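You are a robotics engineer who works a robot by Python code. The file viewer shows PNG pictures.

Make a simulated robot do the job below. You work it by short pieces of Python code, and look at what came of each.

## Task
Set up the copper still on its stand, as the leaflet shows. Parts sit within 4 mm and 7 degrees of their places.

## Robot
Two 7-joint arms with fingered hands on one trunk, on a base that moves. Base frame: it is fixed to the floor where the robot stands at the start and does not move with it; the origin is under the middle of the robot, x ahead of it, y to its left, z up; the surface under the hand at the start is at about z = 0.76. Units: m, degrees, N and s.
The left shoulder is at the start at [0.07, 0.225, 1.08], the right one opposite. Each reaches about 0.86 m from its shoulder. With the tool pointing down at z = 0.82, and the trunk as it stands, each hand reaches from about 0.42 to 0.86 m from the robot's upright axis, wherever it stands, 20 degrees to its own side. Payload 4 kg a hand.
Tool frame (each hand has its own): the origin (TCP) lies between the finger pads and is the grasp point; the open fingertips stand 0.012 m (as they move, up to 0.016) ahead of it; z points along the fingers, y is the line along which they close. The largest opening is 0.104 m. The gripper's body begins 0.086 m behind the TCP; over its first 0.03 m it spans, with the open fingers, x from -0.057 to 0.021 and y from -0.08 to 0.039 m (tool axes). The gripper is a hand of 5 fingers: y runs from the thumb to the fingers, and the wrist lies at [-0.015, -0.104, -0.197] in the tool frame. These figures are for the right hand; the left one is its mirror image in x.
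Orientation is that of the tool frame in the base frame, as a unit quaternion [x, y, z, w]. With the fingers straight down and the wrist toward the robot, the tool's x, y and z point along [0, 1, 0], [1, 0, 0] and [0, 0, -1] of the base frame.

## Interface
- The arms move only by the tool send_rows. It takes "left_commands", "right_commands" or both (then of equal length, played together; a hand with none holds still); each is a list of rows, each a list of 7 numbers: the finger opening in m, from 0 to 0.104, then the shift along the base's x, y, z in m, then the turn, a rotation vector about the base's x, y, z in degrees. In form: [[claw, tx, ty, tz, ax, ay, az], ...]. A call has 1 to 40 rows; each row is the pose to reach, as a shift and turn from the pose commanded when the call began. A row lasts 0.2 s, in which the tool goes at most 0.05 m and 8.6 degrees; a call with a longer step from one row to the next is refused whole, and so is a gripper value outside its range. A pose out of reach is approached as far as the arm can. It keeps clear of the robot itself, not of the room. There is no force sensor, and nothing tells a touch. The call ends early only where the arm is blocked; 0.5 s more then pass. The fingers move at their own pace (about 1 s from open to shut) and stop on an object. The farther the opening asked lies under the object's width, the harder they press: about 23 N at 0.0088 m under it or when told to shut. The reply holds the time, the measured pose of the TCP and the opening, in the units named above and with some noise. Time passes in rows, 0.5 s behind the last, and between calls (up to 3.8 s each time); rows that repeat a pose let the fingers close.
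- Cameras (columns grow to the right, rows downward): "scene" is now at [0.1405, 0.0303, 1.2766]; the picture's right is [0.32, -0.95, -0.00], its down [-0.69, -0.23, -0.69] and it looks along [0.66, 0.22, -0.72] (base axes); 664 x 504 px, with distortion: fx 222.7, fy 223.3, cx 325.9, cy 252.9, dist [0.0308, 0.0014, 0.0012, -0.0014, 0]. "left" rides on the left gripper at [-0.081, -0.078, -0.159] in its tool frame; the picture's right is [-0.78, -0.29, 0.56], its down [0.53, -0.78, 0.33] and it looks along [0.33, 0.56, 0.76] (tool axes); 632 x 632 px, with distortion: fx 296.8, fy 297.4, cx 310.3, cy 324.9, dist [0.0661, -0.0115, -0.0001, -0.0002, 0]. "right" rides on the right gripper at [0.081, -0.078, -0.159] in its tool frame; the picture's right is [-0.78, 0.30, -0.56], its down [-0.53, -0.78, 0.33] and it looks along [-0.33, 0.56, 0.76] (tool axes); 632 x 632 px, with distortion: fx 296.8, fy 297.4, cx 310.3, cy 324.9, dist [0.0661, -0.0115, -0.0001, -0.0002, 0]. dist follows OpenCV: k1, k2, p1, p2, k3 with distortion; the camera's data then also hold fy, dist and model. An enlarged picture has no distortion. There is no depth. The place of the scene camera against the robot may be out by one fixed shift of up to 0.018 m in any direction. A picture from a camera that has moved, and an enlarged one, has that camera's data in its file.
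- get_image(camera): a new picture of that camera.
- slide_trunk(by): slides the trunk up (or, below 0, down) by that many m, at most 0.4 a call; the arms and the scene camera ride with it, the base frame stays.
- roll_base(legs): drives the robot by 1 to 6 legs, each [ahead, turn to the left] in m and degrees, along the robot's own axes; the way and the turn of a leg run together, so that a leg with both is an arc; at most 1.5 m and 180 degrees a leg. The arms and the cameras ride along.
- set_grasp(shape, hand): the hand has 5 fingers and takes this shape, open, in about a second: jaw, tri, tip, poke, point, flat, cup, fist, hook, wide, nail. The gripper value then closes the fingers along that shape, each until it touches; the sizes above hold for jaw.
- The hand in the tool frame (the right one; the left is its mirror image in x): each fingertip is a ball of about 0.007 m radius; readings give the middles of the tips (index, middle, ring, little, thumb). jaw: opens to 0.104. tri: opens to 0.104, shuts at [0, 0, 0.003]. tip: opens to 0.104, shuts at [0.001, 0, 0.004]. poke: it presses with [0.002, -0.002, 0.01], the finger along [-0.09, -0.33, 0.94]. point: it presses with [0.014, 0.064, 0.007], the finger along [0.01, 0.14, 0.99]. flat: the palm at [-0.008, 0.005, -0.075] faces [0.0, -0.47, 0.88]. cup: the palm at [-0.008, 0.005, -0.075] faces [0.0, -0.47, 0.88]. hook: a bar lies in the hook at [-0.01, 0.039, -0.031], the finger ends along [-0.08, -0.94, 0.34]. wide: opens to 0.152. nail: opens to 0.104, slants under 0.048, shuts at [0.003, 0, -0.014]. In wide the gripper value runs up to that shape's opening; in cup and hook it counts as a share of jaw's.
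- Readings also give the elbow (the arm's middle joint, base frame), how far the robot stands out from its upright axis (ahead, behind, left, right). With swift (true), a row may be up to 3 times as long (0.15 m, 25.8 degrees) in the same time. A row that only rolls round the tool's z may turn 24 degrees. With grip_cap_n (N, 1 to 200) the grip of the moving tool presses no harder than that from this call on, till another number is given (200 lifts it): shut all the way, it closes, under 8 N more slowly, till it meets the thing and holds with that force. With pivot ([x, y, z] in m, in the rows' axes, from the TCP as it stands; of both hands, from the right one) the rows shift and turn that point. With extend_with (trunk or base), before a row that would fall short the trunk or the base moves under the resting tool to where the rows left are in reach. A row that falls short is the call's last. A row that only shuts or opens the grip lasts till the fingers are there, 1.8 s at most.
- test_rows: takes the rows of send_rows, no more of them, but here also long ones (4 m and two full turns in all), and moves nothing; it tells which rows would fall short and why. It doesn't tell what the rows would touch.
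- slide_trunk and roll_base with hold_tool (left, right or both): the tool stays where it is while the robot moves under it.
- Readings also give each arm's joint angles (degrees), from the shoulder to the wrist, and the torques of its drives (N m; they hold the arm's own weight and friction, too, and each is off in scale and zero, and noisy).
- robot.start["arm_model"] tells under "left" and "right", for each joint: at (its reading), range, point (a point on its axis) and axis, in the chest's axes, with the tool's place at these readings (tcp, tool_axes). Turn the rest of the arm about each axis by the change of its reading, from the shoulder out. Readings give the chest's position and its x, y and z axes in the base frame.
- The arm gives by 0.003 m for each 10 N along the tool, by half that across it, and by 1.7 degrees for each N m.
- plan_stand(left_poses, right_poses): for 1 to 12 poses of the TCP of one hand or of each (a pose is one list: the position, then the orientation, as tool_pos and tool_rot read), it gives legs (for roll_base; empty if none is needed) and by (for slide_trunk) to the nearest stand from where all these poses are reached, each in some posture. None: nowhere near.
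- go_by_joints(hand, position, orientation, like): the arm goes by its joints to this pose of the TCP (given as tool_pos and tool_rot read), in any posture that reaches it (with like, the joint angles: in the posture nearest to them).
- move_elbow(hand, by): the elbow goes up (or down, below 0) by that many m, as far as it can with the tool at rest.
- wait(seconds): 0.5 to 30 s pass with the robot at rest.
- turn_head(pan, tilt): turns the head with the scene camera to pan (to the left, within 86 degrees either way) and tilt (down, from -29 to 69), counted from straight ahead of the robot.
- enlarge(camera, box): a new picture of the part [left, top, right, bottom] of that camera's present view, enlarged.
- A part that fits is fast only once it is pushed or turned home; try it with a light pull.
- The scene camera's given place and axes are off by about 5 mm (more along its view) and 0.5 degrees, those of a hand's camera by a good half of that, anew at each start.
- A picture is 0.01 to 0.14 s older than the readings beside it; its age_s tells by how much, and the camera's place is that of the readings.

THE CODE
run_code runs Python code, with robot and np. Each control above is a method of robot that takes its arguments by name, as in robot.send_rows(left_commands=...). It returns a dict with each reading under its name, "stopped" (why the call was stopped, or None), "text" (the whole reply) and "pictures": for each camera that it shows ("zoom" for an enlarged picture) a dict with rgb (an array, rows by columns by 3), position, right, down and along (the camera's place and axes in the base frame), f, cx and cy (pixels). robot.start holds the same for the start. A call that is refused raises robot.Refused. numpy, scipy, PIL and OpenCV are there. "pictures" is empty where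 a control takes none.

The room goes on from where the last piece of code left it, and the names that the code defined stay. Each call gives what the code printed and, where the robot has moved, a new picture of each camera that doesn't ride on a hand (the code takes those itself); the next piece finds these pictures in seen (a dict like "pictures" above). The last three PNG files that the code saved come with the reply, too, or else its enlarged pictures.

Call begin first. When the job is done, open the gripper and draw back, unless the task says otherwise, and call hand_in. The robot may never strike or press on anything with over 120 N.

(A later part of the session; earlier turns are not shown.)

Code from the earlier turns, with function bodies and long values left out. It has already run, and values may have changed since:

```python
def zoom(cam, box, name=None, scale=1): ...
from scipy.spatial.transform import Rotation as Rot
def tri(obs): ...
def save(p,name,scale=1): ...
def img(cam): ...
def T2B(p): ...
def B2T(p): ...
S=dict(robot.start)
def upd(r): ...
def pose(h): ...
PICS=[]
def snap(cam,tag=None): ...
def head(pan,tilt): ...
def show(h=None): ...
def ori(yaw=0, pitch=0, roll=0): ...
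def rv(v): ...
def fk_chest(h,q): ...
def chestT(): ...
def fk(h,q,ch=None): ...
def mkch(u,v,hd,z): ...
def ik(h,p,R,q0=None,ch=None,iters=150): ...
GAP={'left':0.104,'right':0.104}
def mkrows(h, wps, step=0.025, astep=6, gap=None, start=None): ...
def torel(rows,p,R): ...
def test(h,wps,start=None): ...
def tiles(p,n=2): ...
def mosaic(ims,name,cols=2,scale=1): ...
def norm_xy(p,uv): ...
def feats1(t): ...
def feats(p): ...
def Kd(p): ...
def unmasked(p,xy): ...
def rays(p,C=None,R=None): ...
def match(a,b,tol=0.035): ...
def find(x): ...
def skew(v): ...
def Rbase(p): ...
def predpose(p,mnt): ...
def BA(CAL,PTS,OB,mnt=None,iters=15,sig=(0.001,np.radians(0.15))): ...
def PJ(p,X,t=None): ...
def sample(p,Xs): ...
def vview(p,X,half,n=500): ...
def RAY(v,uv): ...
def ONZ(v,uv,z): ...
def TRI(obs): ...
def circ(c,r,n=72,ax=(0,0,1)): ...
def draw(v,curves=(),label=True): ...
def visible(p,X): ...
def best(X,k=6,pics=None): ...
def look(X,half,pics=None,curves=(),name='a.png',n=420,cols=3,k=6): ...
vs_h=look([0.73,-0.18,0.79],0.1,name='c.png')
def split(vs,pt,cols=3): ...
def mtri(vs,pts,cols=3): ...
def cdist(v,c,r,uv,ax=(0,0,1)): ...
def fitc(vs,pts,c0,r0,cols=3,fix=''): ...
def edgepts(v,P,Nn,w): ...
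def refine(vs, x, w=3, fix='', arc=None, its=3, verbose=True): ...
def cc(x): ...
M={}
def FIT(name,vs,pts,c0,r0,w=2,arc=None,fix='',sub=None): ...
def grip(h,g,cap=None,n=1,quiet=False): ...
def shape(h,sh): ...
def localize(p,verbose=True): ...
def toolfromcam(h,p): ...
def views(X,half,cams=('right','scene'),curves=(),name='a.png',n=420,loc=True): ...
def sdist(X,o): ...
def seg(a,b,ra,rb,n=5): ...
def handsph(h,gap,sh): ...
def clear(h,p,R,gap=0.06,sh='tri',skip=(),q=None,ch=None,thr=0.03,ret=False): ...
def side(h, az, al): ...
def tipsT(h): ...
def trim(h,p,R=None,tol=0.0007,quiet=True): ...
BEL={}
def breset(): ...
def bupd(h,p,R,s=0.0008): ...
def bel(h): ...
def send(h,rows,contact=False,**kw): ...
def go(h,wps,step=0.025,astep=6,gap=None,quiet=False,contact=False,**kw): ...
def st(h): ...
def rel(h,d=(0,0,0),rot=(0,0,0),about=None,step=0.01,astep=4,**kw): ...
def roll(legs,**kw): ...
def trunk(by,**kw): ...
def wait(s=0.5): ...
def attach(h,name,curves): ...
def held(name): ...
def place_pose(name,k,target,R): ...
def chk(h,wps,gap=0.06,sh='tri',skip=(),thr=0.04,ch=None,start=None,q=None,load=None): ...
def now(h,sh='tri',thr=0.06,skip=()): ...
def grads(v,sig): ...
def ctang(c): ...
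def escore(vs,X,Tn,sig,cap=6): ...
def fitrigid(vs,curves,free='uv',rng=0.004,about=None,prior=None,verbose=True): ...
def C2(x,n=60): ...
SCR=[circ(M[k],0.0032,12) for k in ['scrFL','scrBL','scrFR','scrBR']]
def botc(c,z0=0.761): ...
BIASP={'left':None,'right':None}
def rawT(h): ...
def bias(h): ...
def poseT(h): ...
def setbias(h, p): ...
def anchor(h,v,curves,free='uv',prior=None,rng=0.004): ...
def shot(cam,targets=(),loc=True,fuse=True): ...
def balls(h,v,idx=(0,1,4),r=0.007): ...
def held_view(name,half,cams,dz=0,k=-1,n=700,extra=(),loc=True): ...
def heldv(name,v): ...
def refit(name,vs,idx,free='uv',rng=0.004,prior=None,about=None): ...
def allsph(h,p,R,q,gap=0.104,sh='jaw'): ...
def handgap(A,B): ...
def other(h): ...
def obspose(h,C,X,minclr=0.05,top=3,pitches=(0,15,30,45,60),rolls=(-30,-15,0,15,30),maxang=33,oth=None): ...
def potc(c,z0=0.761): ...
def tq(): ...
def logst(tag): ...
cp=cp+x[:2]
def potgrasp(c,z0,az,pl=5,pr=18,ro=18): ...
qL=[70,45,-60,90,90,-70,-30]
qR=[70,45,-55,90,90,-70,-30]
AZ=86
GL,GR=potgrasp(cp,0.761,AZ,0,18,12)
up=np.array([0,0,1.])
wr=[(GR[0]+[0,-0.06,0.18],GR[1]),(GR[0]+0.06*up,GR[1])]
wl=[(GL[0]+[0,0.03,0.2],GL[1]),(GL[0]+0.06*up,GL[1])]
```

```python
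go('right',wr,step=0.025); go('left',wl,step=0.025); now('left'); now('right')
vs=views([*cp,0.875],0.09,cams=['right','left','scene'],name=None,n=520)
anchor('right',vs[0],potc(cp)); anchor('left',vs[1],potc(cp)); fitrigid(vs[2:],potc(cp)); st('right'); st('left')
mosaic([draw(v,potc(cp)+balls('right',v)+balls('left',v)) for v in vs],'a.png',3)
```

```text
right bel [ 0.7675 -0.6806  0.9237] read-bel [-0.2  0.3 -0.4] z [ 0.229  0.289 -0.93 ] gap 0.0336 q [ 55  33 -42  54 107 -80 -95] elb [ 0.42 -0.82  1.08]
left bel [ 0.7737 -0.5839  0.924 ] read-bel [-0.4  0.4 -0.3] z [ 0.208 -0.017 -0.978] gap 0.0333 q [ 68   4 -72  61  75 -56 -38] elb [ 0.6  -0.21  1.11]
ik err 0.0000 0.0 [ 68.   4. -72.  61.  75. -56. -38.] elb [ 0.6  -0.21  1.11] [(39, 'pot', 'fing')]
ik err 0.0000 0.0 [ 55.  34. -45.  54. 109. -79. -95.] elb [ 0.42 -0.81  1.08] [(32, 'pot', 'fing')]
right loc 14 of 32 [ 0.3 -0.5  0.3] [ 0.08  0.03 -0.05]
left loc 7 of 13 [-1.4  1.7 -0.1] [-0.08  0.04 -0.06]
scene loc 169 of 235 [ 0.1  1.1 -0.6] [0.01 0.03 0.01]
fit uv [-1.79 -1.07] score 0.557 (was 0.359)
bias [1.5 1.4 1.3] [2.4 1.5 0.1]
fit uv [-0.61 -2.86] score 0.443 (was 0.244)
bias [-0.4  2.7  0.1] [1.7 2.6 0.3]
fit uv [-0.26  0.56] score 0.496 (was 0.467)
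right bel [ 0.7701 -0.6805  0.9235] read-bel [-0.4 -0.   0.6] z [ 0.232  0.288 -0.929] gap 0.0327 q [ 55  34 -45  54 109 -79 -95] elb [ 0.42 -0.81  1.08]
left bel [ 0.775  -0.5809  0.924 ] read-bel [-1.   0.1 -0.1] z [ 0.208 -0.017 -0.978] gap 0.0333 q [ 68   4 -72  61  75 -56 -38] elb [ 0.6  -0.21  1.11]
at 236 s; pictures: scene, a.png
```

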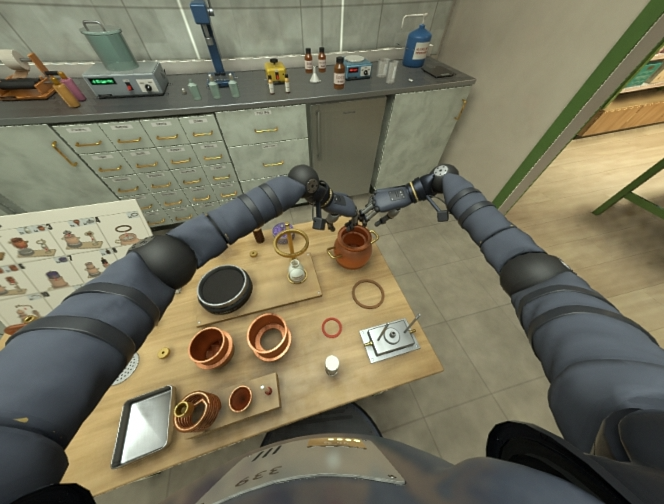

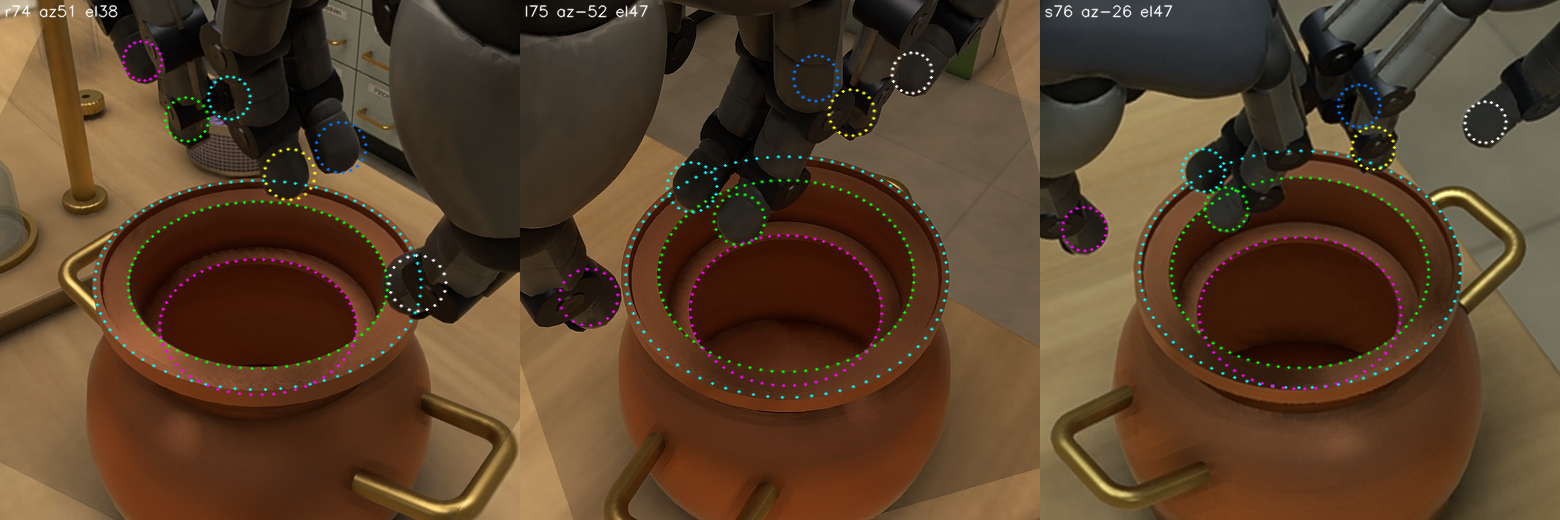

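```python
def send2(rl,rr,contact=False,**kw):
    P={h:bel(h) for h in ['left','right']}; rows={'left':rl,'right':rr}
    r=upd(robot.send_rows(left_commands=torel(rl,*P['left']),right_commands=torel(rr,*P['right']),**kw)); ok=not r.get('stopped')
    for h in rows:
        b=BEL[h]; GAP[h]=rows[h][-1][0]; b['p']=rows[h][-1][1].copy(); b['R']=rows[h][-1][2].copy(); pm,Rm=poseT(h); e=pm-b['p']
        dist=np.linalg.norm(b['p']-P[h][0])+0.2*Rot.from_matrix(b['R']@P[h][1].T).magnitude(); b['var']+=min(0.001,0.0001+0.004*dist)**2
        if np.linalg.norm(e)>0.007: ok=False; print('!!',h,e)
        if not contact and dist>0.0005: bupd(h,pm,Rm)
    if not ok: print(r['text'][-500:])
    return ok
def to2(L,Rr,n,contact=False):
    rows={}
    for h,(p1,R1) in [('left',L),('right',Rr)]:
        p,R=bel(h); r=Rot.from_matrix(R1@R.T).as_rotvec(); rows[h]=[(GAP[h],p+(p1-p)*i/n,rv(r*i/n)@R) for i in range(1,n+1)]
    ok=send2(rows['left'],rows['right'],contact); st('left'); st('right'); return ok
def grip2(g,cap=None):
    kw={} if cap is None else dict(grip_cap_n=cap)
    upd(robot.send_rows(left_commands=[[g,0,0,0,0,0,0]],right_commands=[[g,0,0,0,0,0,0]],**kw)); GAP['left']=GAP['right']=g; tips2()
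def tips2():
    for h in ['left','right']: print(h,S[h+'_finger_gap'],np.array(S[h+'_fingertips'])[[0,1,4]].ravel(),np.array(S[h+'_joint torques']))
to2((GL[0]+0.025*up,GL[1]),(GR[0]+0.025*up,GR[1]),4)
to2(GL,GR,4)
vs=views([*cp,0.865],0.085,cams=['right','left','scene'],name=None,n=520)
for v in vs: fitrigid([v],potc(cp))
mosaic([draw(v,potc(cp)) for v in vs],'a.png',3); now('left'); tips2()
```

```text
left bel [ 0.7748 -0.5848  0.8899] read-bel [ 0.4  0.5 -0.1] z [ 0.208 -0.017 -0.978] gap 0.0339 q [ 65   2 -73  58  74 -53 -41] elb [ 0.59 -0.22  1.1 ]
right bel [ 0.7677 -0.6838  0.8934] read-bel [0. 0. 0.] z [ 0.222  0.287 -0.932] gap 0.0326 q [ 54  32 -44  50 108 -78 -99] elb [ 0.42 -0.8   1.07]
left bel [ 0.7748 -0.5844  0.8646] read-bel [ 0.3  2.3 -1.3] z [ 0.205 -0.012 -0.979] gap 0.0335 q [ 64   2 -75  55  76 -50 -43] elb [ 0.59 -0.22  1.09]
right bel [ 0.7673 -0.6815  0.8638] read-bel [-0.6 -0.1 -0.8] z [ 0.231  0.288 -0.929] gap 0.0336 q [  52   30  -44   46  108  -78 -104] elb [ 0.43 -0.79  1.06]
right loc 9 of 17 [-1.3 -0.5  0.2] [-0.01  0.07  0.  ]
left few matches 8
scene loc 186 of 247 [-0.2  1.4 -0.6] [0.01 0.03 0.02]
fit uv [-0.02  0.13] score 0.334 (was 0.331)
fit uv [-0.07 -1.44] score 0.326 (was 0.216)
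fit uv [-0.48  1.39] score 0.325 (was 0.253)
ik err 0.0000 0.0 [ 64.   2. -75.  55.  76. -50. -43.] elb [ 0.59 -0.22  1.09] [(-21, 'pot', 'fing'), (31, 'ring', 'wrist')]
left 0.0335 [-0.008   0.0225  0.0028  0.0094  0.0213  0.0041 -0.0002 -0.0233  0.0025] [20.69 -6.14  7.34  5.38  0.91  1.93  0.19]
right 0.0336 [ 0.0079  0.0232  0.0044 -0.0075  0.0218  0.0035  0.0003 -0.0234  0.0024] [15.93 -0.47  4.04  7.8   1.27 -0.67 -0.15]
at 238 s; pictures: scene, a.png
```

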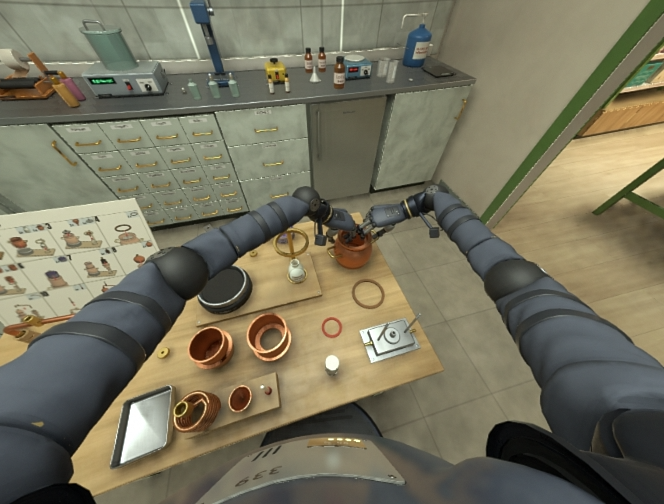

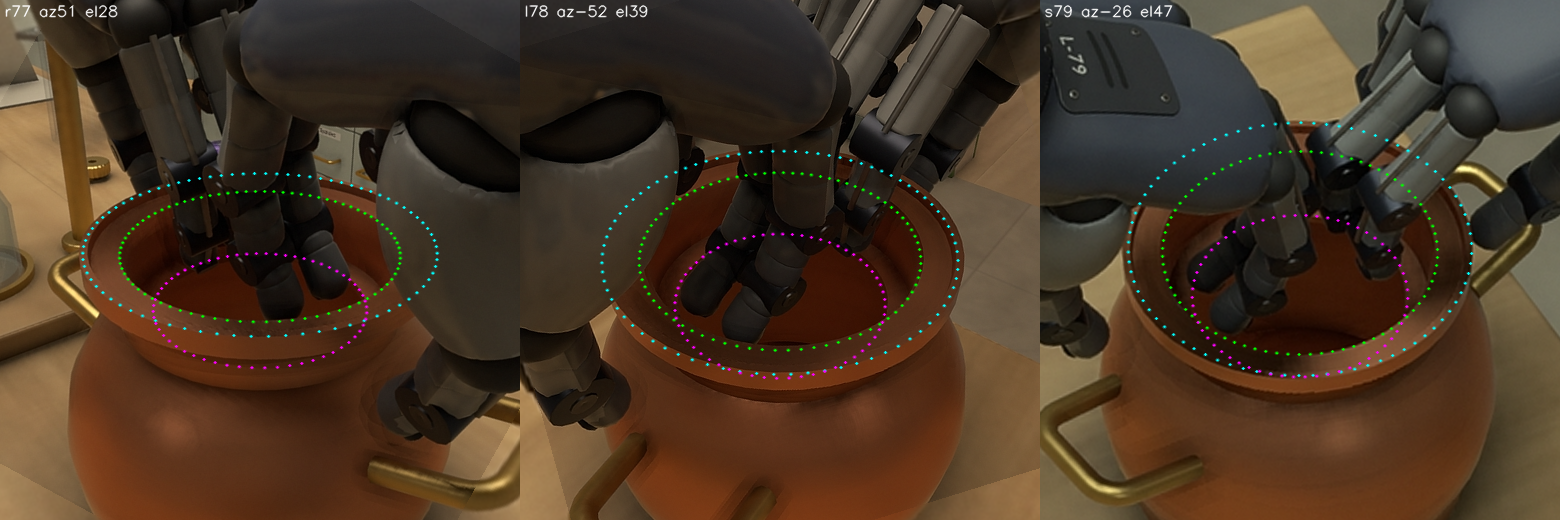

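```python
BEL['left']['p']+=[0,0.0015,0]
go('left',[GL],quiet=True,contact=True)
grip2(0.022,200); grip2(0.0); wait(0.5); tips2()
def rigid2(d=(0,0,0),yaw=0,c=None,n=None,contact=True,step=0.015,ease=False):
    PL,PR=bel('left'),bel('right'); c=(PL[0]+PR[0])/2 if c is None else np.array(c); d=np.array(d,float)
    n=n or max(1,int(np.ceil(max(np.linalg.norm(d)/step,abs(yaw)/2)))); rl=[];rr=[]
    for i in range(1,n+1):
        s=i/n; s=(1-np.cos(np.pi*s))/2 if ease else s; Q=rv([0,0,np.radians(yaw)*s])
        rl.append((GAP['left'],c+Q@(PL[0]-c)+d*s,Q@PL[1])); rr.append((GAP['right'],c+Q@(PR[0]-c)+d*s,Q@PR[1]))
    ok=send2(rl,rr,contact); st('left'); st('right'); tips2(); return ok
attach('right','pot',potc(cp)+[circ([*cp,0.761],0.06,80),np.array([[*cp,0.761]])])
rigid2([0,0,0.015],n=5)
vs=held_view('pot',0.11,['right','left','scene'],dz=0.07,n=520)
x,F=fitrigid(vs,held('pot')[:3],'uvzab',rng=0.003)
```

```text
left 0.022 [-0.0085  0.0187  0.0037  0.0091  0.0167  0.0041 -0.0002 -0.019   0.0027] [19.19 -4.07  6.21  4.59  0.65  1.34  0.13]
right 0.0209 [ 0.008   0.0178  0.004  -0.0086  0.0171  0.0032  0.0001 -0.0194  0.0033] [17.81  1.61  4.52  6.26  1.1  -0.1  -0.17]
left 0.0065 [-0.0077  0.0062  0.0039  0.0076  0.0054  0.0037  0.0001 -0.0147  0.003 ] [19.7  -0.25  6.19  2.52 -0.01  0.74 -0.04]
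right 0.0018 [ 0.0115  0.0044  0.0035 -0.0107  0.0059  0.0027  0.0007 -0.0089  0.0025] [18.99  4.24  5.36  5.36  0.73 -0.42 -0.11]
left 0.0019 [-0.0075  0.0045  0.0041  0.0058  0.0044  0.0033  0.0001 -0.0147  0.003 ] [19.58 -0.42  6.31  2.25  0.    0.41  0.08]
right 0.001 [ 0.0093  0.0063  0.0051 -0.01    0.0057  0.004   0.001  -0.0084  0.0017] [19.37  4.97  5.64  6.5   0.79  0.04 -0.21]
left bel [ 0.7747 -0.5849  0.8799] read-bel [-0.5 -3.8  0.8] z [ 0.207 -0.015 -0.978] gap 0.0026 q [ 66   2 -74  56  75 -51 -42] elb [ 0.59 -0.22  1.09]
right bel [ 0.7677 -0.6816  0.8785] read-bel [ 1.4  3.  -2.2] z [ 0.232  0.289 -0.929] gap 0.0 q [  53   31  -44   49  108  -78 -101] elb [ 0.42 -0.8   1.06]
left 0.0026 [-0.01    0.0048  0.0028  0.0096  0.0045  0.0036  0.0001 -0.0147  0.003 ] [20.48  0.38  6.73  2.46 -0.22  0.63 -0.02]
right 0.0 [ 0.0086  0.0055  0.004  -0.0054  0.0053  0.0023  0.0021 -0.0081  0.0023] [19.25  5.61  5.76  5.97  0.84 -0.32 -0.14]
right loc 9 of 20 [-0.1 -0.1  0.3] [ 0.01 -0.01 -0.03]
left few matches 9
scene loc 181 of 238 [ 0.   1.3 -0.5] [0.01 0.03 0.01]
fit uvzab [ 0.04  0.1   1.53 -0.82  0.63] score 0.219 (was 0.168)
at 244 s; pictures: scene, a.png
```

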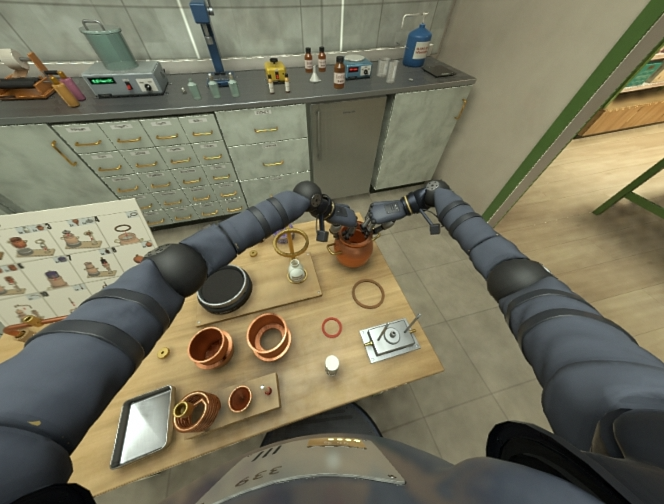

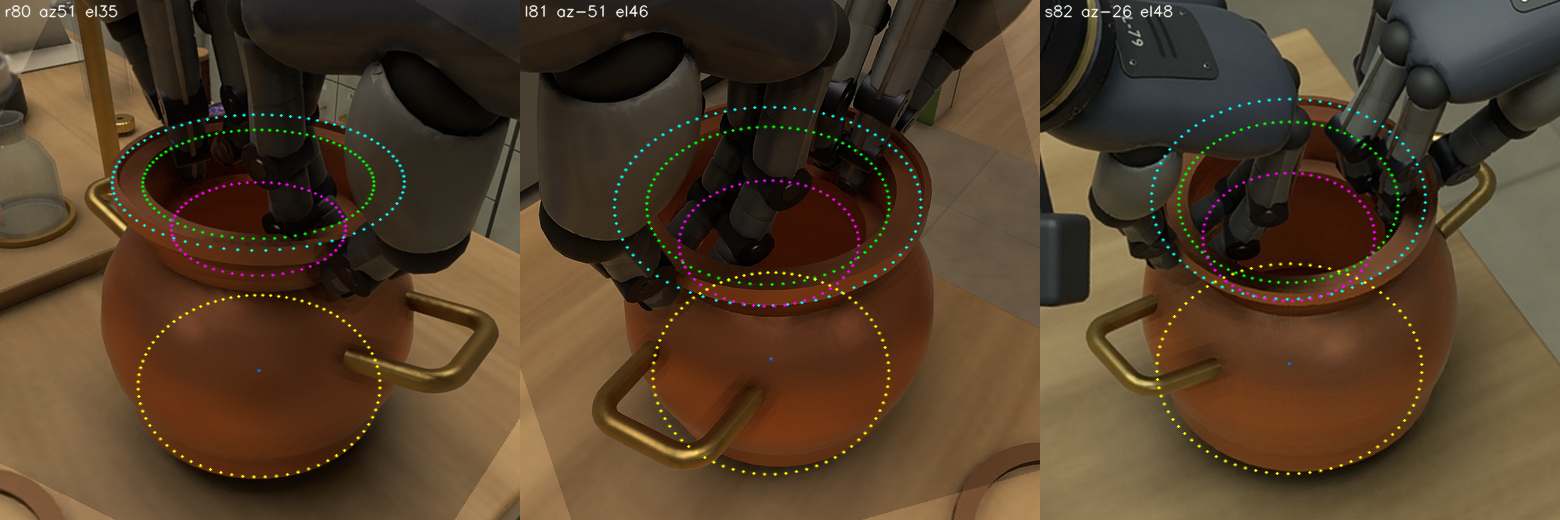

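```python
a0=zoom('right',[150,230,450,530])['rgb']
wait(3); tips2()
a1=zoom('right',[150,230,450,530])['rgb']
mosaic([a0,a1,np.clip(np.abs(a0.astype(int)-a1)*4,0,255).astype(np.uint8)],'a.png',3,0.8)
def rigidrows(segs,c):
    PL,PR=bel('left'),bel('right'); rl=[];rr=[]; D=np.zeros(3); Y=0; c=np.array(c,float)
    for d,yaw,n in segs:
        for i in range(1,n+1):
            s=(1-np.cos(np.pi*i/n))/2; Q=rv([0,0,np.radians(Y+yaw*s)]); t=D+np.array(d)*s
            rl.append((GAP['left'],c+Q@(PL[0]-c)+t,Q@PL[1])); rr.append((GAP['right'],c+Q@(PR[0]-c)+t,Q@PR[1]))
        D=D+d; Y+=yaw
    return rl,rr
cnow=np.array([*cp,0.776]); HEAT=np.array([0.733,-0.199,0.8167])
segs=[(np.array([0,0,0.222]),0,8),(np.r_[HEAT[:2]-cp,0],-12.2,14),(np.array([0,0,-0.181]),0,8)]
rl,rr=rigidrows(segs,cnow)
print(robot.test_rows(left_commands=torel(rl,*bel('left')),right_commands=torel(rr,*bel('right')))['text'])
```

```text
left 0.0022 [-0.0091  0.0039  0.0026  0.0079  0.004   0.003   0.0001 -0.0147  0.003 ] [19.85 -0.45  6.38  2.57 -0.2   0.39 -0.01]
right 0.0008 [ 0.0083  0.0053  0.0041 -0.0107  0.0062  0.0036  0.0011 -0.0078  0.001 ] [19.67  5.58  6.32  5.58  0.81 -0.09 -0.12]
every row is in reach
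left fingertips at the last pose, as now bent (base frame): [[0.743, 0.108, 0.918], [0.761, 0.109, 0.921], [0.762, 0.117, 0.992], [0.773, 0.119, 1.0], [0.752, 0.127, 0.92]]
right fingertips at the last pose, as now bent (base frame): [[0.75, 0.028, 0.915], [0.769, 0.029, 0.919], [0.77, -0.002, 0.983], [0.781, -0.005, 0.99], [0.758, 0.015, 0.914]]
at 247 s; pictures: scene, a.png
```

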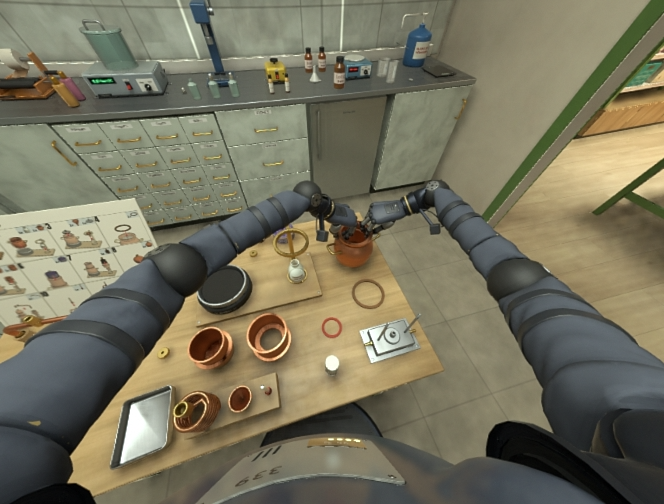

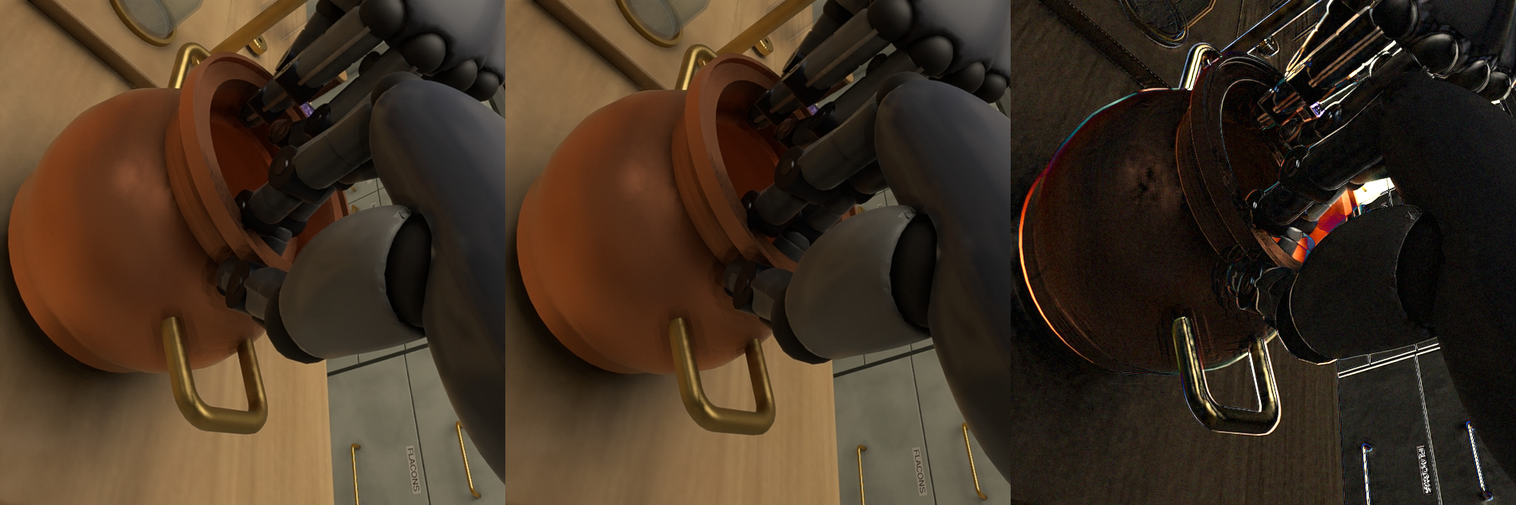

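```python
def run2(segs,c):
    rl,rr=rigidrows(segs,c); ok=send2(rl,rr,True); st('left'); st('right'); tips2(); return ok
ok=run2([(np.array([0,0,0.05]),0,6)],cnow)
a1=zoom('right',[150,230,450,530])['rgb']
if ok and S['left_fingertips'][4][1]<-0.011:
    ok=run2([(np.array([0,0,0.172]),0,11)],cnow)
a2=zoom('right',[150,230,450,530])['rgb']
mosaic([a0,a1,a2],'a.png',3,0.8)
```

```text
left bel [ 0.7758 -0.5887  0.9319] read-bel [-2.6  0.6 -1.6] z [ 0.208 -0.023 -0.978] gap 0.0028 q [ 69   3 -72  61  75 -56 -37] elb [ 0.6  -0.21  1.12]
right bel [ 0.7702 -0.6776  0.9265] read-bel [-0.4  0.2  0.8] z [ 0.234  0.29  -0.928] gap 0.0021 q [ 56  34 -45  56 109 -79 -94] elb [ 0.42 -0.81  1.08]
left 0.0028 [-0.0083  0.005   0.0032  0.0088  0.0024  0.0031 -0.001  -0.0148  0.0035] [20.22 -0.23  6.39  2.18 -0.06  0.36  0.06]
right 0.0021 [ 0.0022  0.0045  0.0028 -0.0128  0.0065  0.0028 -0.0055 -0.0086  0.0017] [19.77  5.31  6.81  5.75  0.76  0.09 -0.11]
left bel [ 0.7758 -0.5887  1.1039] read-bel [-2.4 -1.8 -1.2] z [ 0.208 -0.023 -0.978] gap 0.0025 q [ 86   3 -68  63  84 -69 -32] elb [ 0.62 -0.22  1.21]
right bel [ 0.7702 -0.6776  1.0985] read-bel [-2.7 -0.8  1.2] z [ 0.234  0.29  -0.928] gap 0.0012 q [ 70  38 -43  64 111 -88 -77] elb [ 0.43 -0.84  1.15]
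left 0.0025 [-0.0083  0.0034  0.0046  0.0077  0.0033  0.0027  0.0005 -0.0147  0.003 ] [20.96  2.58  6.68  0.56 -0.46  0.14  0.06]
right 0.0012 [ 0.0057  0.0041  0.0042 -0.0128  0.0065  0.0028 -0.0017 -0.0078  0.0021] [20.46  5.09  7.57  4.79  0.75  0.2  -0.02]
at 251 s; pictures: scene, a.png
```

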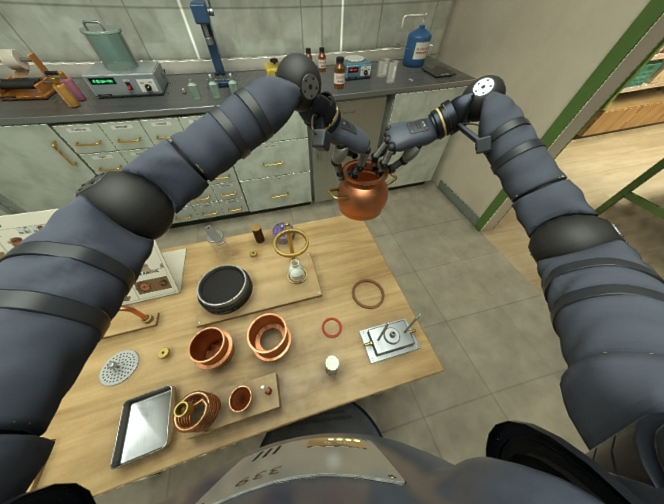

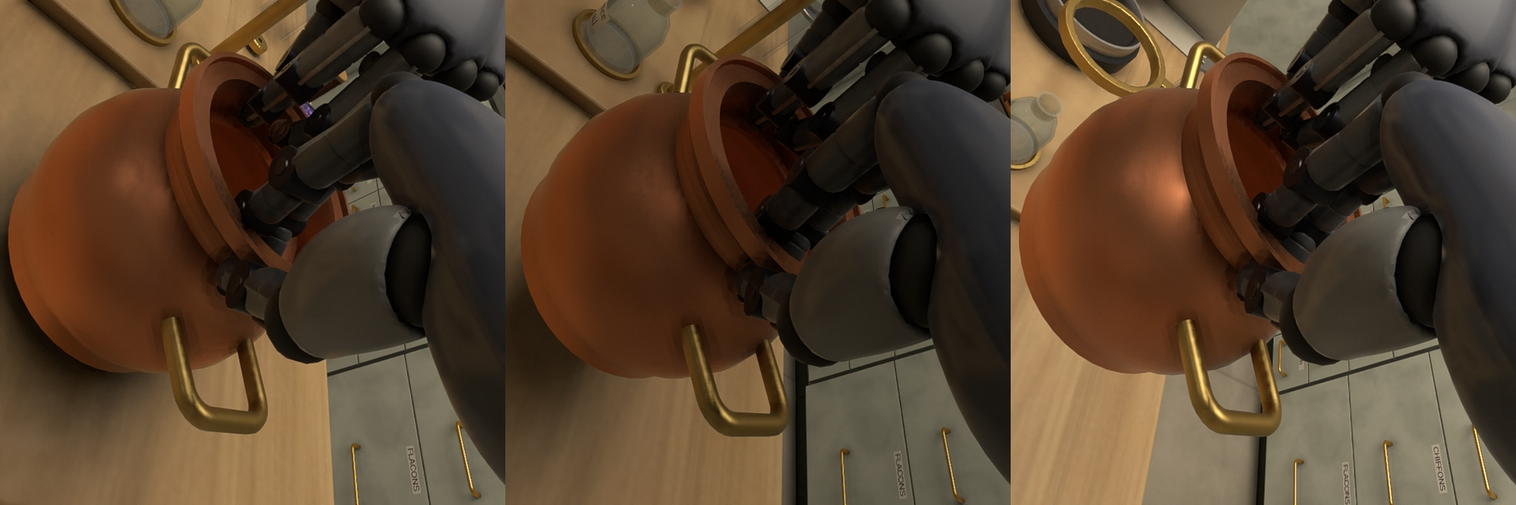

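```python
ok=run2([(np.r_[HEAT[:2]-cp,0],-12.2,24)],[*cp,1.0])
if ok: ok=run2([(np.array([0,0,-0.143]),0,10)],HEAT)
head(12,48)
M['heat_out']=refine(vs_h,[0.733,-0.199,0.8286,0.0695],w=2,fix='uvz',arc='far')
HEATC=[C2(M['heat_in'],80),C2(M['heat_out'],80)]
vs=views([*HEAT[:2],0.895],0.115,cams=['right','left','scene'],name=None,n=560)
PC=potc(HEAT[:2],0.855)+[circ([*HEAT[:2],0.855],0.06,80)]
mosaic([draw(v,PC+HEATC) for v in vs],'a.png',3)
```

```text
left bel [ 0.7458 -0.1568  1.1039] read-bel [-2.9 -2.2 -0.5] z [ 0.198 -0.066 -0.978] gap 0.0027 q [ 70  63 -50  93 113 -88 -70] elb [0.5  0.1  1.19]
right bel [ 0.7216 -0.2425  1.0985] read-bel [-1.1 -1.1  0.7] z [ 0.29   0.234 -0.928] gap 0.0002 q [ 73   2 -65  89  64 -57  -7] elb [ 0.53 -0.65  1.14]
left 0.0027 [-0.0081  0.0046  0.0034  0.008   0.0033  0.003   0.0005 -0.0147  0.003 ] [13.53  6.67  7.52 -1.   -0.4   0.62 -0.01]
right 0.0002 [ 0.0057  0.0041  0.0042 -0.0068  0.0063  0.0034 -0.0014 -0.0078  0.0021] [17.77 -1.29  8.4   5.6   0.05  0.89 -0.08]
left bel [ 0.7458 -0.1568  0.9609] read-bel [-1.5 -2.7 -1.1] z [ 0.198 -0.066 -0.978] gap 0.0027 q [ 53  64 -53  93 109 -73 -81] elb [0.48 0.1  1.14]
right bel [ 0.7216 -0.2425  0.9555] read-bel [-2.2 -0.7 -0.1] z [ 0.29   0.234 -0.928] gap 0.0004 q [ 60   4 -73  86  56 -44 -12] elb [ 0.5  -0.66  1.07]
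left 0.0027 [-0.0084  0.005   0.0028  0.008   0.0033  0.003  -0.0004 -0.0147  0.0029] [13.29  8.81  8.43 -0.54 -0.29  0.69  0.  ]
right 0.0004 [ 0.0066  0.0038  0.0035 -0.0114  0.0054  0.0031 -0.0014 -0.0078  0.0021] [17.44 -3.54  7.99  7.2   0.05  0.91 -0.08]
ref [ 0.733  -0.199   0.8286  0.0697] inl 0.50
right loc 76 of 117 [-0.4 -0.2  0.6] [ 0.02 -0.08  0.05]
left loc 11 of 25 [-0.5  2.1  0.6] [-0.04 -0.02 -0.01]
scene loc 209 of 262 [-0.4  1.  -0.5] [0.01 0.03 0.  ]
at 260 s; pictures: scene, a.png
```

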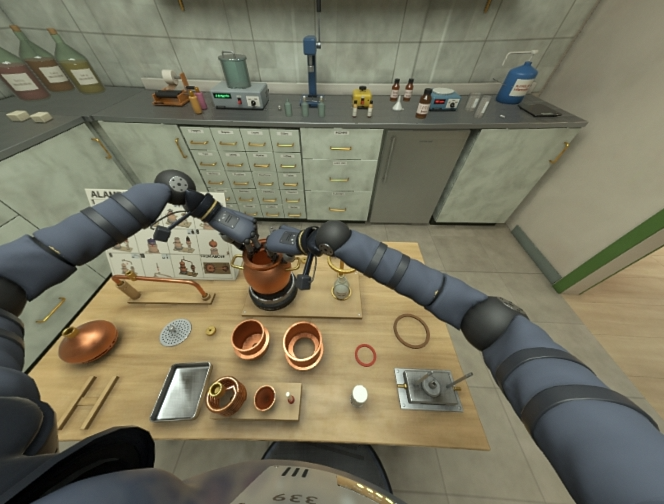

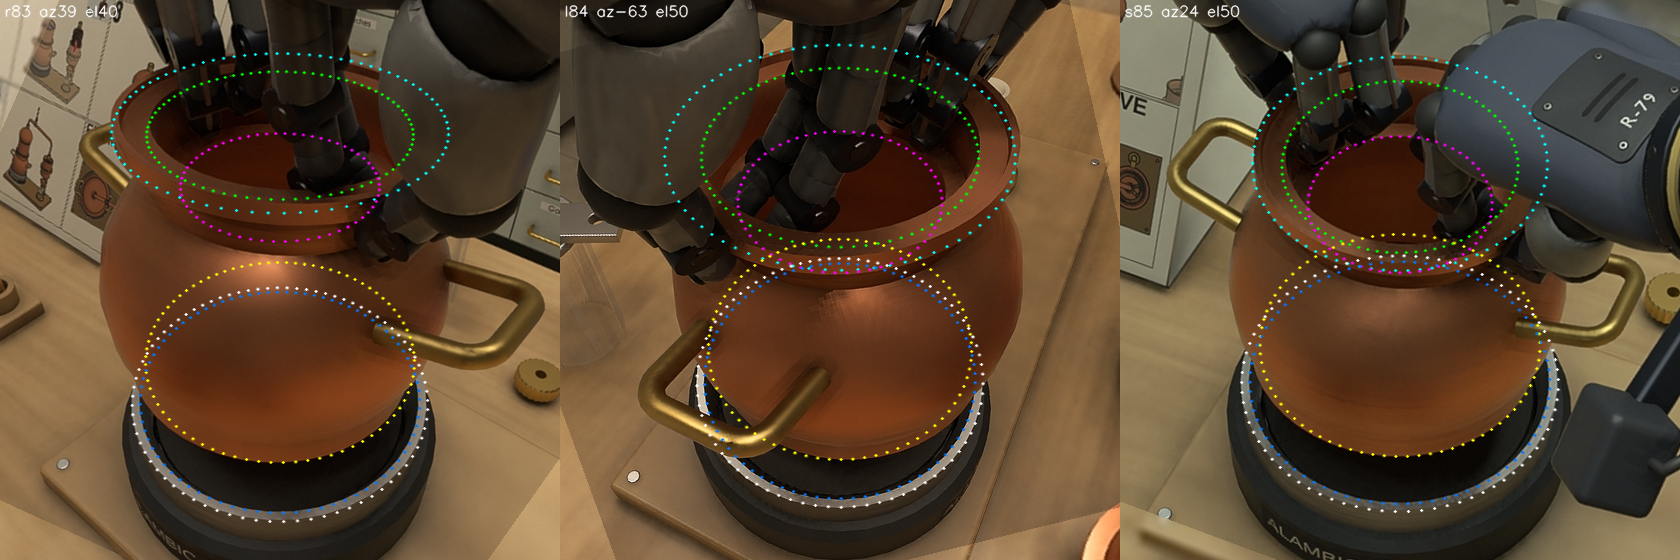

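```python
for v in vs: anchor('none',v,HEATC+SCR,rng=0.003)
def potfull(c,z0): return [circ([*c,z0+0.1094],0.0447,80),circ([*c,z0+0.1123],0.0568,80),circ([*c,z0+0.105],0.0568,80),circ([*c,z0],0.059,80)]
PC=potfull(HEAT[:2],0.855)
x,F=fitrigid(vs,PC,'uvzab',rng=0.003,about=[*HEAT[:2],0.855])
def handles(c,z0,az):
    e=np.array([np.cos(np.radians(az)),np.sin(np.radians(az)),0]); t=np.cross([0,0,1],e); out=[]
    for s in (1,-1):
        C=np.array([*c,z0+0.072]); k=[C+s*e*0.062+t*0.021+[0,0,-0.002],C+s*e*0.086+t*0.021,C+s*e*0.0925+t*0.014,C+s*e*0.0925-t*0.014,C+s*e*0.086-t*0.021,C+s*e*0.062-t*0.021+[0,0,-0.002]]
        out.append(np.vstack([np.linspace(a,b,5) for a,b in zip(k,k[1:])]))
    return out
mosaic([draw(v,[F(c) for c in PC+handles(HEAT[:2],0.855,90)]) for v in vs],'a.png',3)
```

```text
fit uv [0.17 0.82] score 0.412 (was 0.365)
fit uv [-0.05  0.26] score 0.414 (was 0.409)
fit uv [0.37 0.72] score 0.423 (was 0.385)
fit uvzab [-2.95  0.09 -0.44  0.96  1.03] score 0.208 (was 0.161)
at 260 s; pictures: a.png
```

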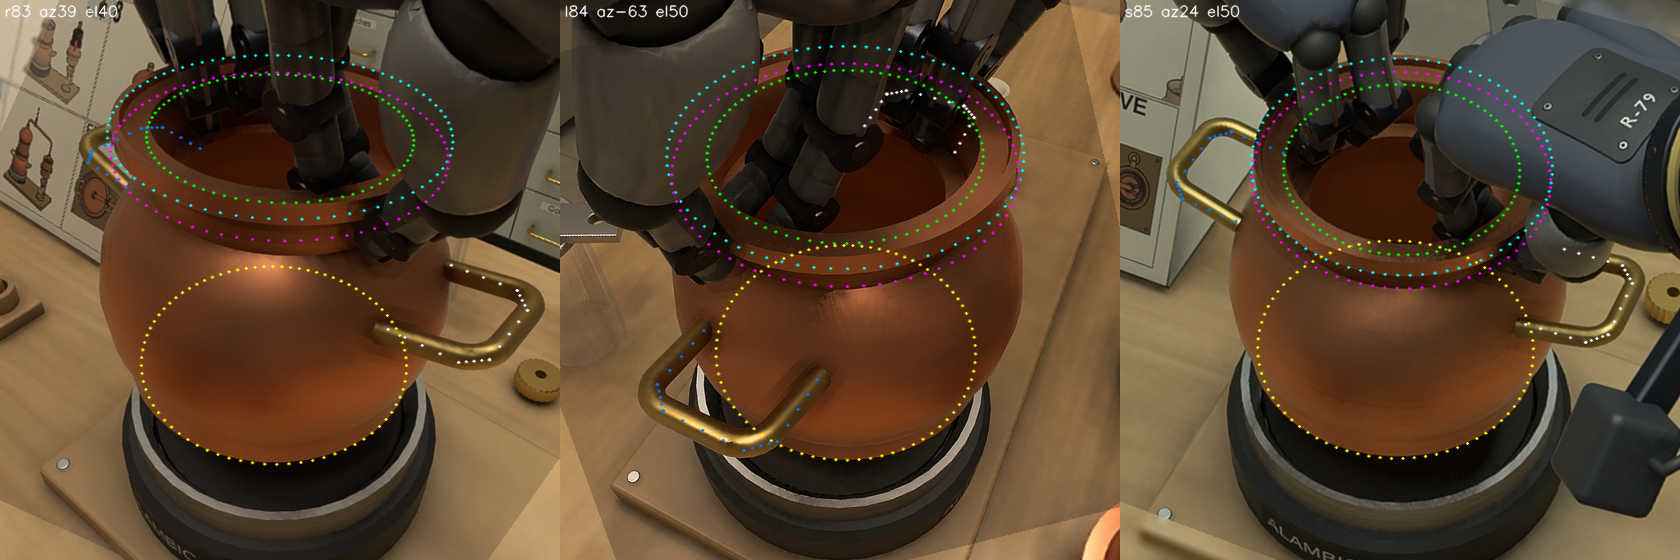

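```python
run2([(np.array([0.0028,0,-0.016]),0,4),(np.array([0,0,-0.013]),0,5)],HEAT)
vs=views([*HEAT[:2],0.865],0.11,cams=['right','left','scene'],name=None,n=560)
for v in vs: anchor('none',v,HEATC+SCR,rng=0.003)
PC=potfull(HEAT[:2],0.8256)
x,F=fitrigid(vs,PC[:3],'uvzab',rng=0.003,about=[*HEAT[:2],0.8256],prior=[5,5,3,2,2])
mosaic([draw(v,[F(c) for c in PC]+HEATC[:1]) for v in vs],'a.png',3)
```

```text
left bel [ 0.7468 -0.159   0.9308] read-bel [1.3 0.1 0.2] z [ 0.198 -0.067 -0.978] gap 0.0028 q [ 50  62 -54  90 108 -71 -84] elb [0.48 0.1  1.13]
right bel [ 0.7234 -0.2436  0.9265] read-bel [-1.2  0.5 -0.2] z [ 0.288  0.229 -0.93 ] gap 0.0 q [ 57   4 -74  83  56 -41 -15] elb [ 0.49 -0.65  1.05]
left 0.0028 [-0.0087  0.0045  0.0034  0.008   0.0033  0.003  -0.0004 -0.0147  0.0029] [13.17  9.93  8.68  0.13 -0.21  0.87  0.03]
right 0.0 [ 0.0066  0.0038  0.0035 -0.0091  0.0053  0.0038 -0.0002 -0.0086  0.0022] [17.35 -3.72  7.8   7.5   0.11  0.92 -0.19]
right loc 72 of 119 [0.3 0.2 0.1] [ 0.02  0.04 -0.  ]
left loc 4 of 17 [-0.1  0.8 -0. ] [-0.03  0.04 -0.03]
scene loc 193 of 248 [-0.3  1.  -0.6] [0.01 0.02 0.  ]
fit uv [-0.05  1.07] score 0.415 (was 0.331)
fit uv [ 0.03 -1.16] score 0.365 (was 0.308)
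fit uv [0.59 0.76] score 0.379 (was 0.338)
fit uvzab [ 3.1  -2.56 -0.74 -0.06  0.38] score 0.175 (was 0.140)
at 262 s; pictures: scene, a.png
```

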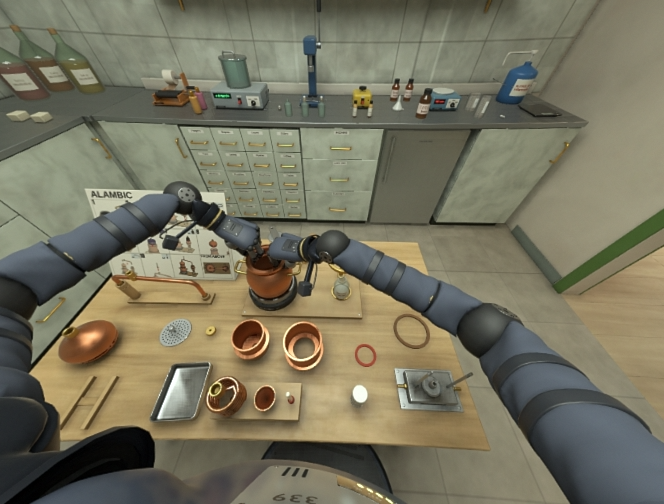

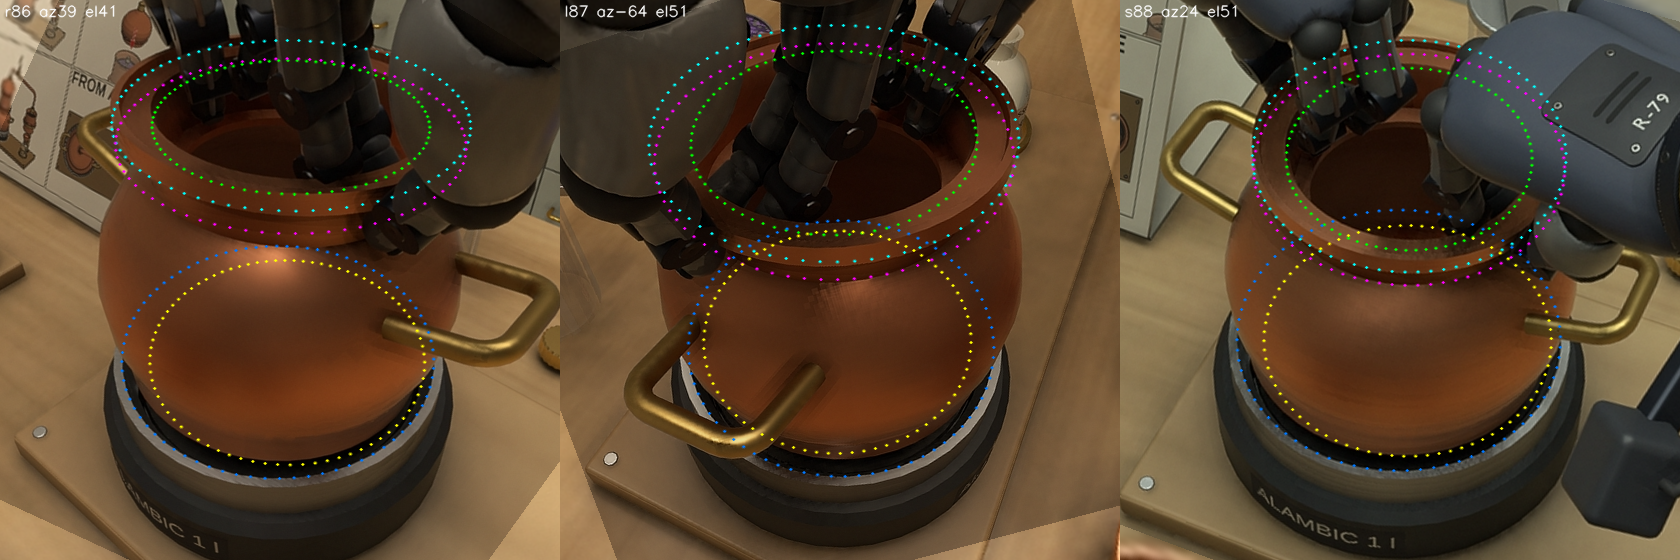

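```python
run2([(np.array([0,0.0008,-0.006]),0,4)],HEAT)
run2([(np.array([0,0,-0.0035]),0,3)],HEAT)
grip2(0.014); grip2(0.034)
vs=views([*HEAT[:2],0.875],0.11,cams=['right','left','scene'],name=None,n=560)
for v in vs: anchor('none',v,HEATC+SCR,rng=0.003)
PC=potfull(HEAT[:2],0.8167)
mosaic([draw(v,PC[:3]+HEATC[:1]) for v in vs],'a.png',3); st('left'); st('right')
```

```text
left bel [ 0.7473 -0.1586  0.9251] read-bel [-0.8  0.   1.4] z [ 0.199 -0.068 -0.978] gap 0.0028 q [ 50  62 -54  90 108 -71 -85] elb [0.48 0.1  1.13]
right bel [ 0.7235 -0.2427  0.9205] read-bel [-0.2 -0.2  0.5] z [ 0.287  0.228 -0.93 ] gap 0.0 q [ 57   4 -74  82  56 -41 -16] elb [ 0.49 -0.65  1.05]
left 0.0028 [-0.0087  0.0045  0.0034  0.008   0.0033  0.003  -0.0004 -0.0147  0.0029] [13.68  9.75  8.49 -0.2  -0.25  0.75 -0.02]
right 0.0 [ 0.0066  0.0038  0.0035 -0.0091  0.0053  0.0038 -0.0002 -0.0086  0.0022] [16.74 -3.88  7.49  6.76  0.16  0.88 -0.1 ]
left bel [ 0.7473 -0.1586  0.9216] read-bel [-0.2 -0.6  1. ] z [ 0.199 -0.068 -0.978] gap 0.0028 q [ 49  62 -54  90 107 -70 -85] elb [0.48 0.1  1.13]
right bel [ 0.7235 -0.2427  0.917 ] read-bel [-0.4 -1.2  0.7] z [ 0.287  0.228 -0.93 ] gap 0.0 q [ 56   4 -74  82  56 -40 -16] elb [ 0.49 -0.65  1.05]
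left 0.0028 [-0.0087  0.0045  0.0034  0.0082  0.0043  0.0025 -0.0004 -0.0147  0.0029] [14.13  9.06  8.2   0.21 -0.29  0.73 -0.04]
right 0.0 [ 0.0066  0.0038  0.0035 -0.0091  0.0053  0.0038 -0.0002 -0.0086  0.0022] [16.72 -3.99  7.36  7.21  0.11  0.72 -0.02]
left 0.0161 [-0.0092  0.0136  0.0039  0.008   0.0124  0.0029  0.0002 -0.0173  0.0026] [12.15  7.17  7.33  1.99  0.8   0.24 -0.02]
right 0.016 [ 0.008   0.0144  0.0036 -0.0089  0.0138  0.0041 -0.0017 -0.0156  0.002 ] [16.53 -4.57  6.86  6.19 -0.2   0.9  -0.13]
left 0.0337 [-0.0091  0.0236  0.0035  0.0088  0.023   0.004  -0.0003 -0.0258  0.003 ] [11.32  0.84  6.61  6.41  2.8   0.31  0.03]
right 0.0324 [ 0.0073  0.0244  0.004  -0.0086  0.0225  0.0029 -0.0004 -0.0248  0.003 ] [16.48 -9.39  7.34  8.76  0.16  2.52 -0.06]
right loc 68 of 112 [-1.   1.  -0.1] [ 0.    0.   -0.02]
left loc 8 of 26 [-0.2  1.3 -0.1] [-0.05  0.02 -0.05]
scene loc 193 of 240 [-0.3  0.9 -0.3] [ 0.01  0.02 -0.  ]
fit uv [0.45 1.27] score 0.372 (was 0.239)
fit uv [ 0.36 -1.69] score 0.360 (was 0.205)
fit uv [0.67 0.84] score 0.380 (was 0.328)
left bel [ 0.7496 -0.153   0.9221] read-bel [-1.   0.6 -0.7] z [ 0.203 -0.065 -0.977] gap 0.0337 q [ 49  63 -53  89 108 -70 -85] elb [0.48 0.1  1.13]
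right bel [ 0.7219 -0.2469  0.9165] read-bel [-2.6  0.5  0.2] z [ 0.29   0.235 -0.928] gap 0.0324 q [ 56   5 -74  83  56 -40 -16] elb [ 0.49 -0.66  1.05]
at 267 s; pictures: scene, a.png
```

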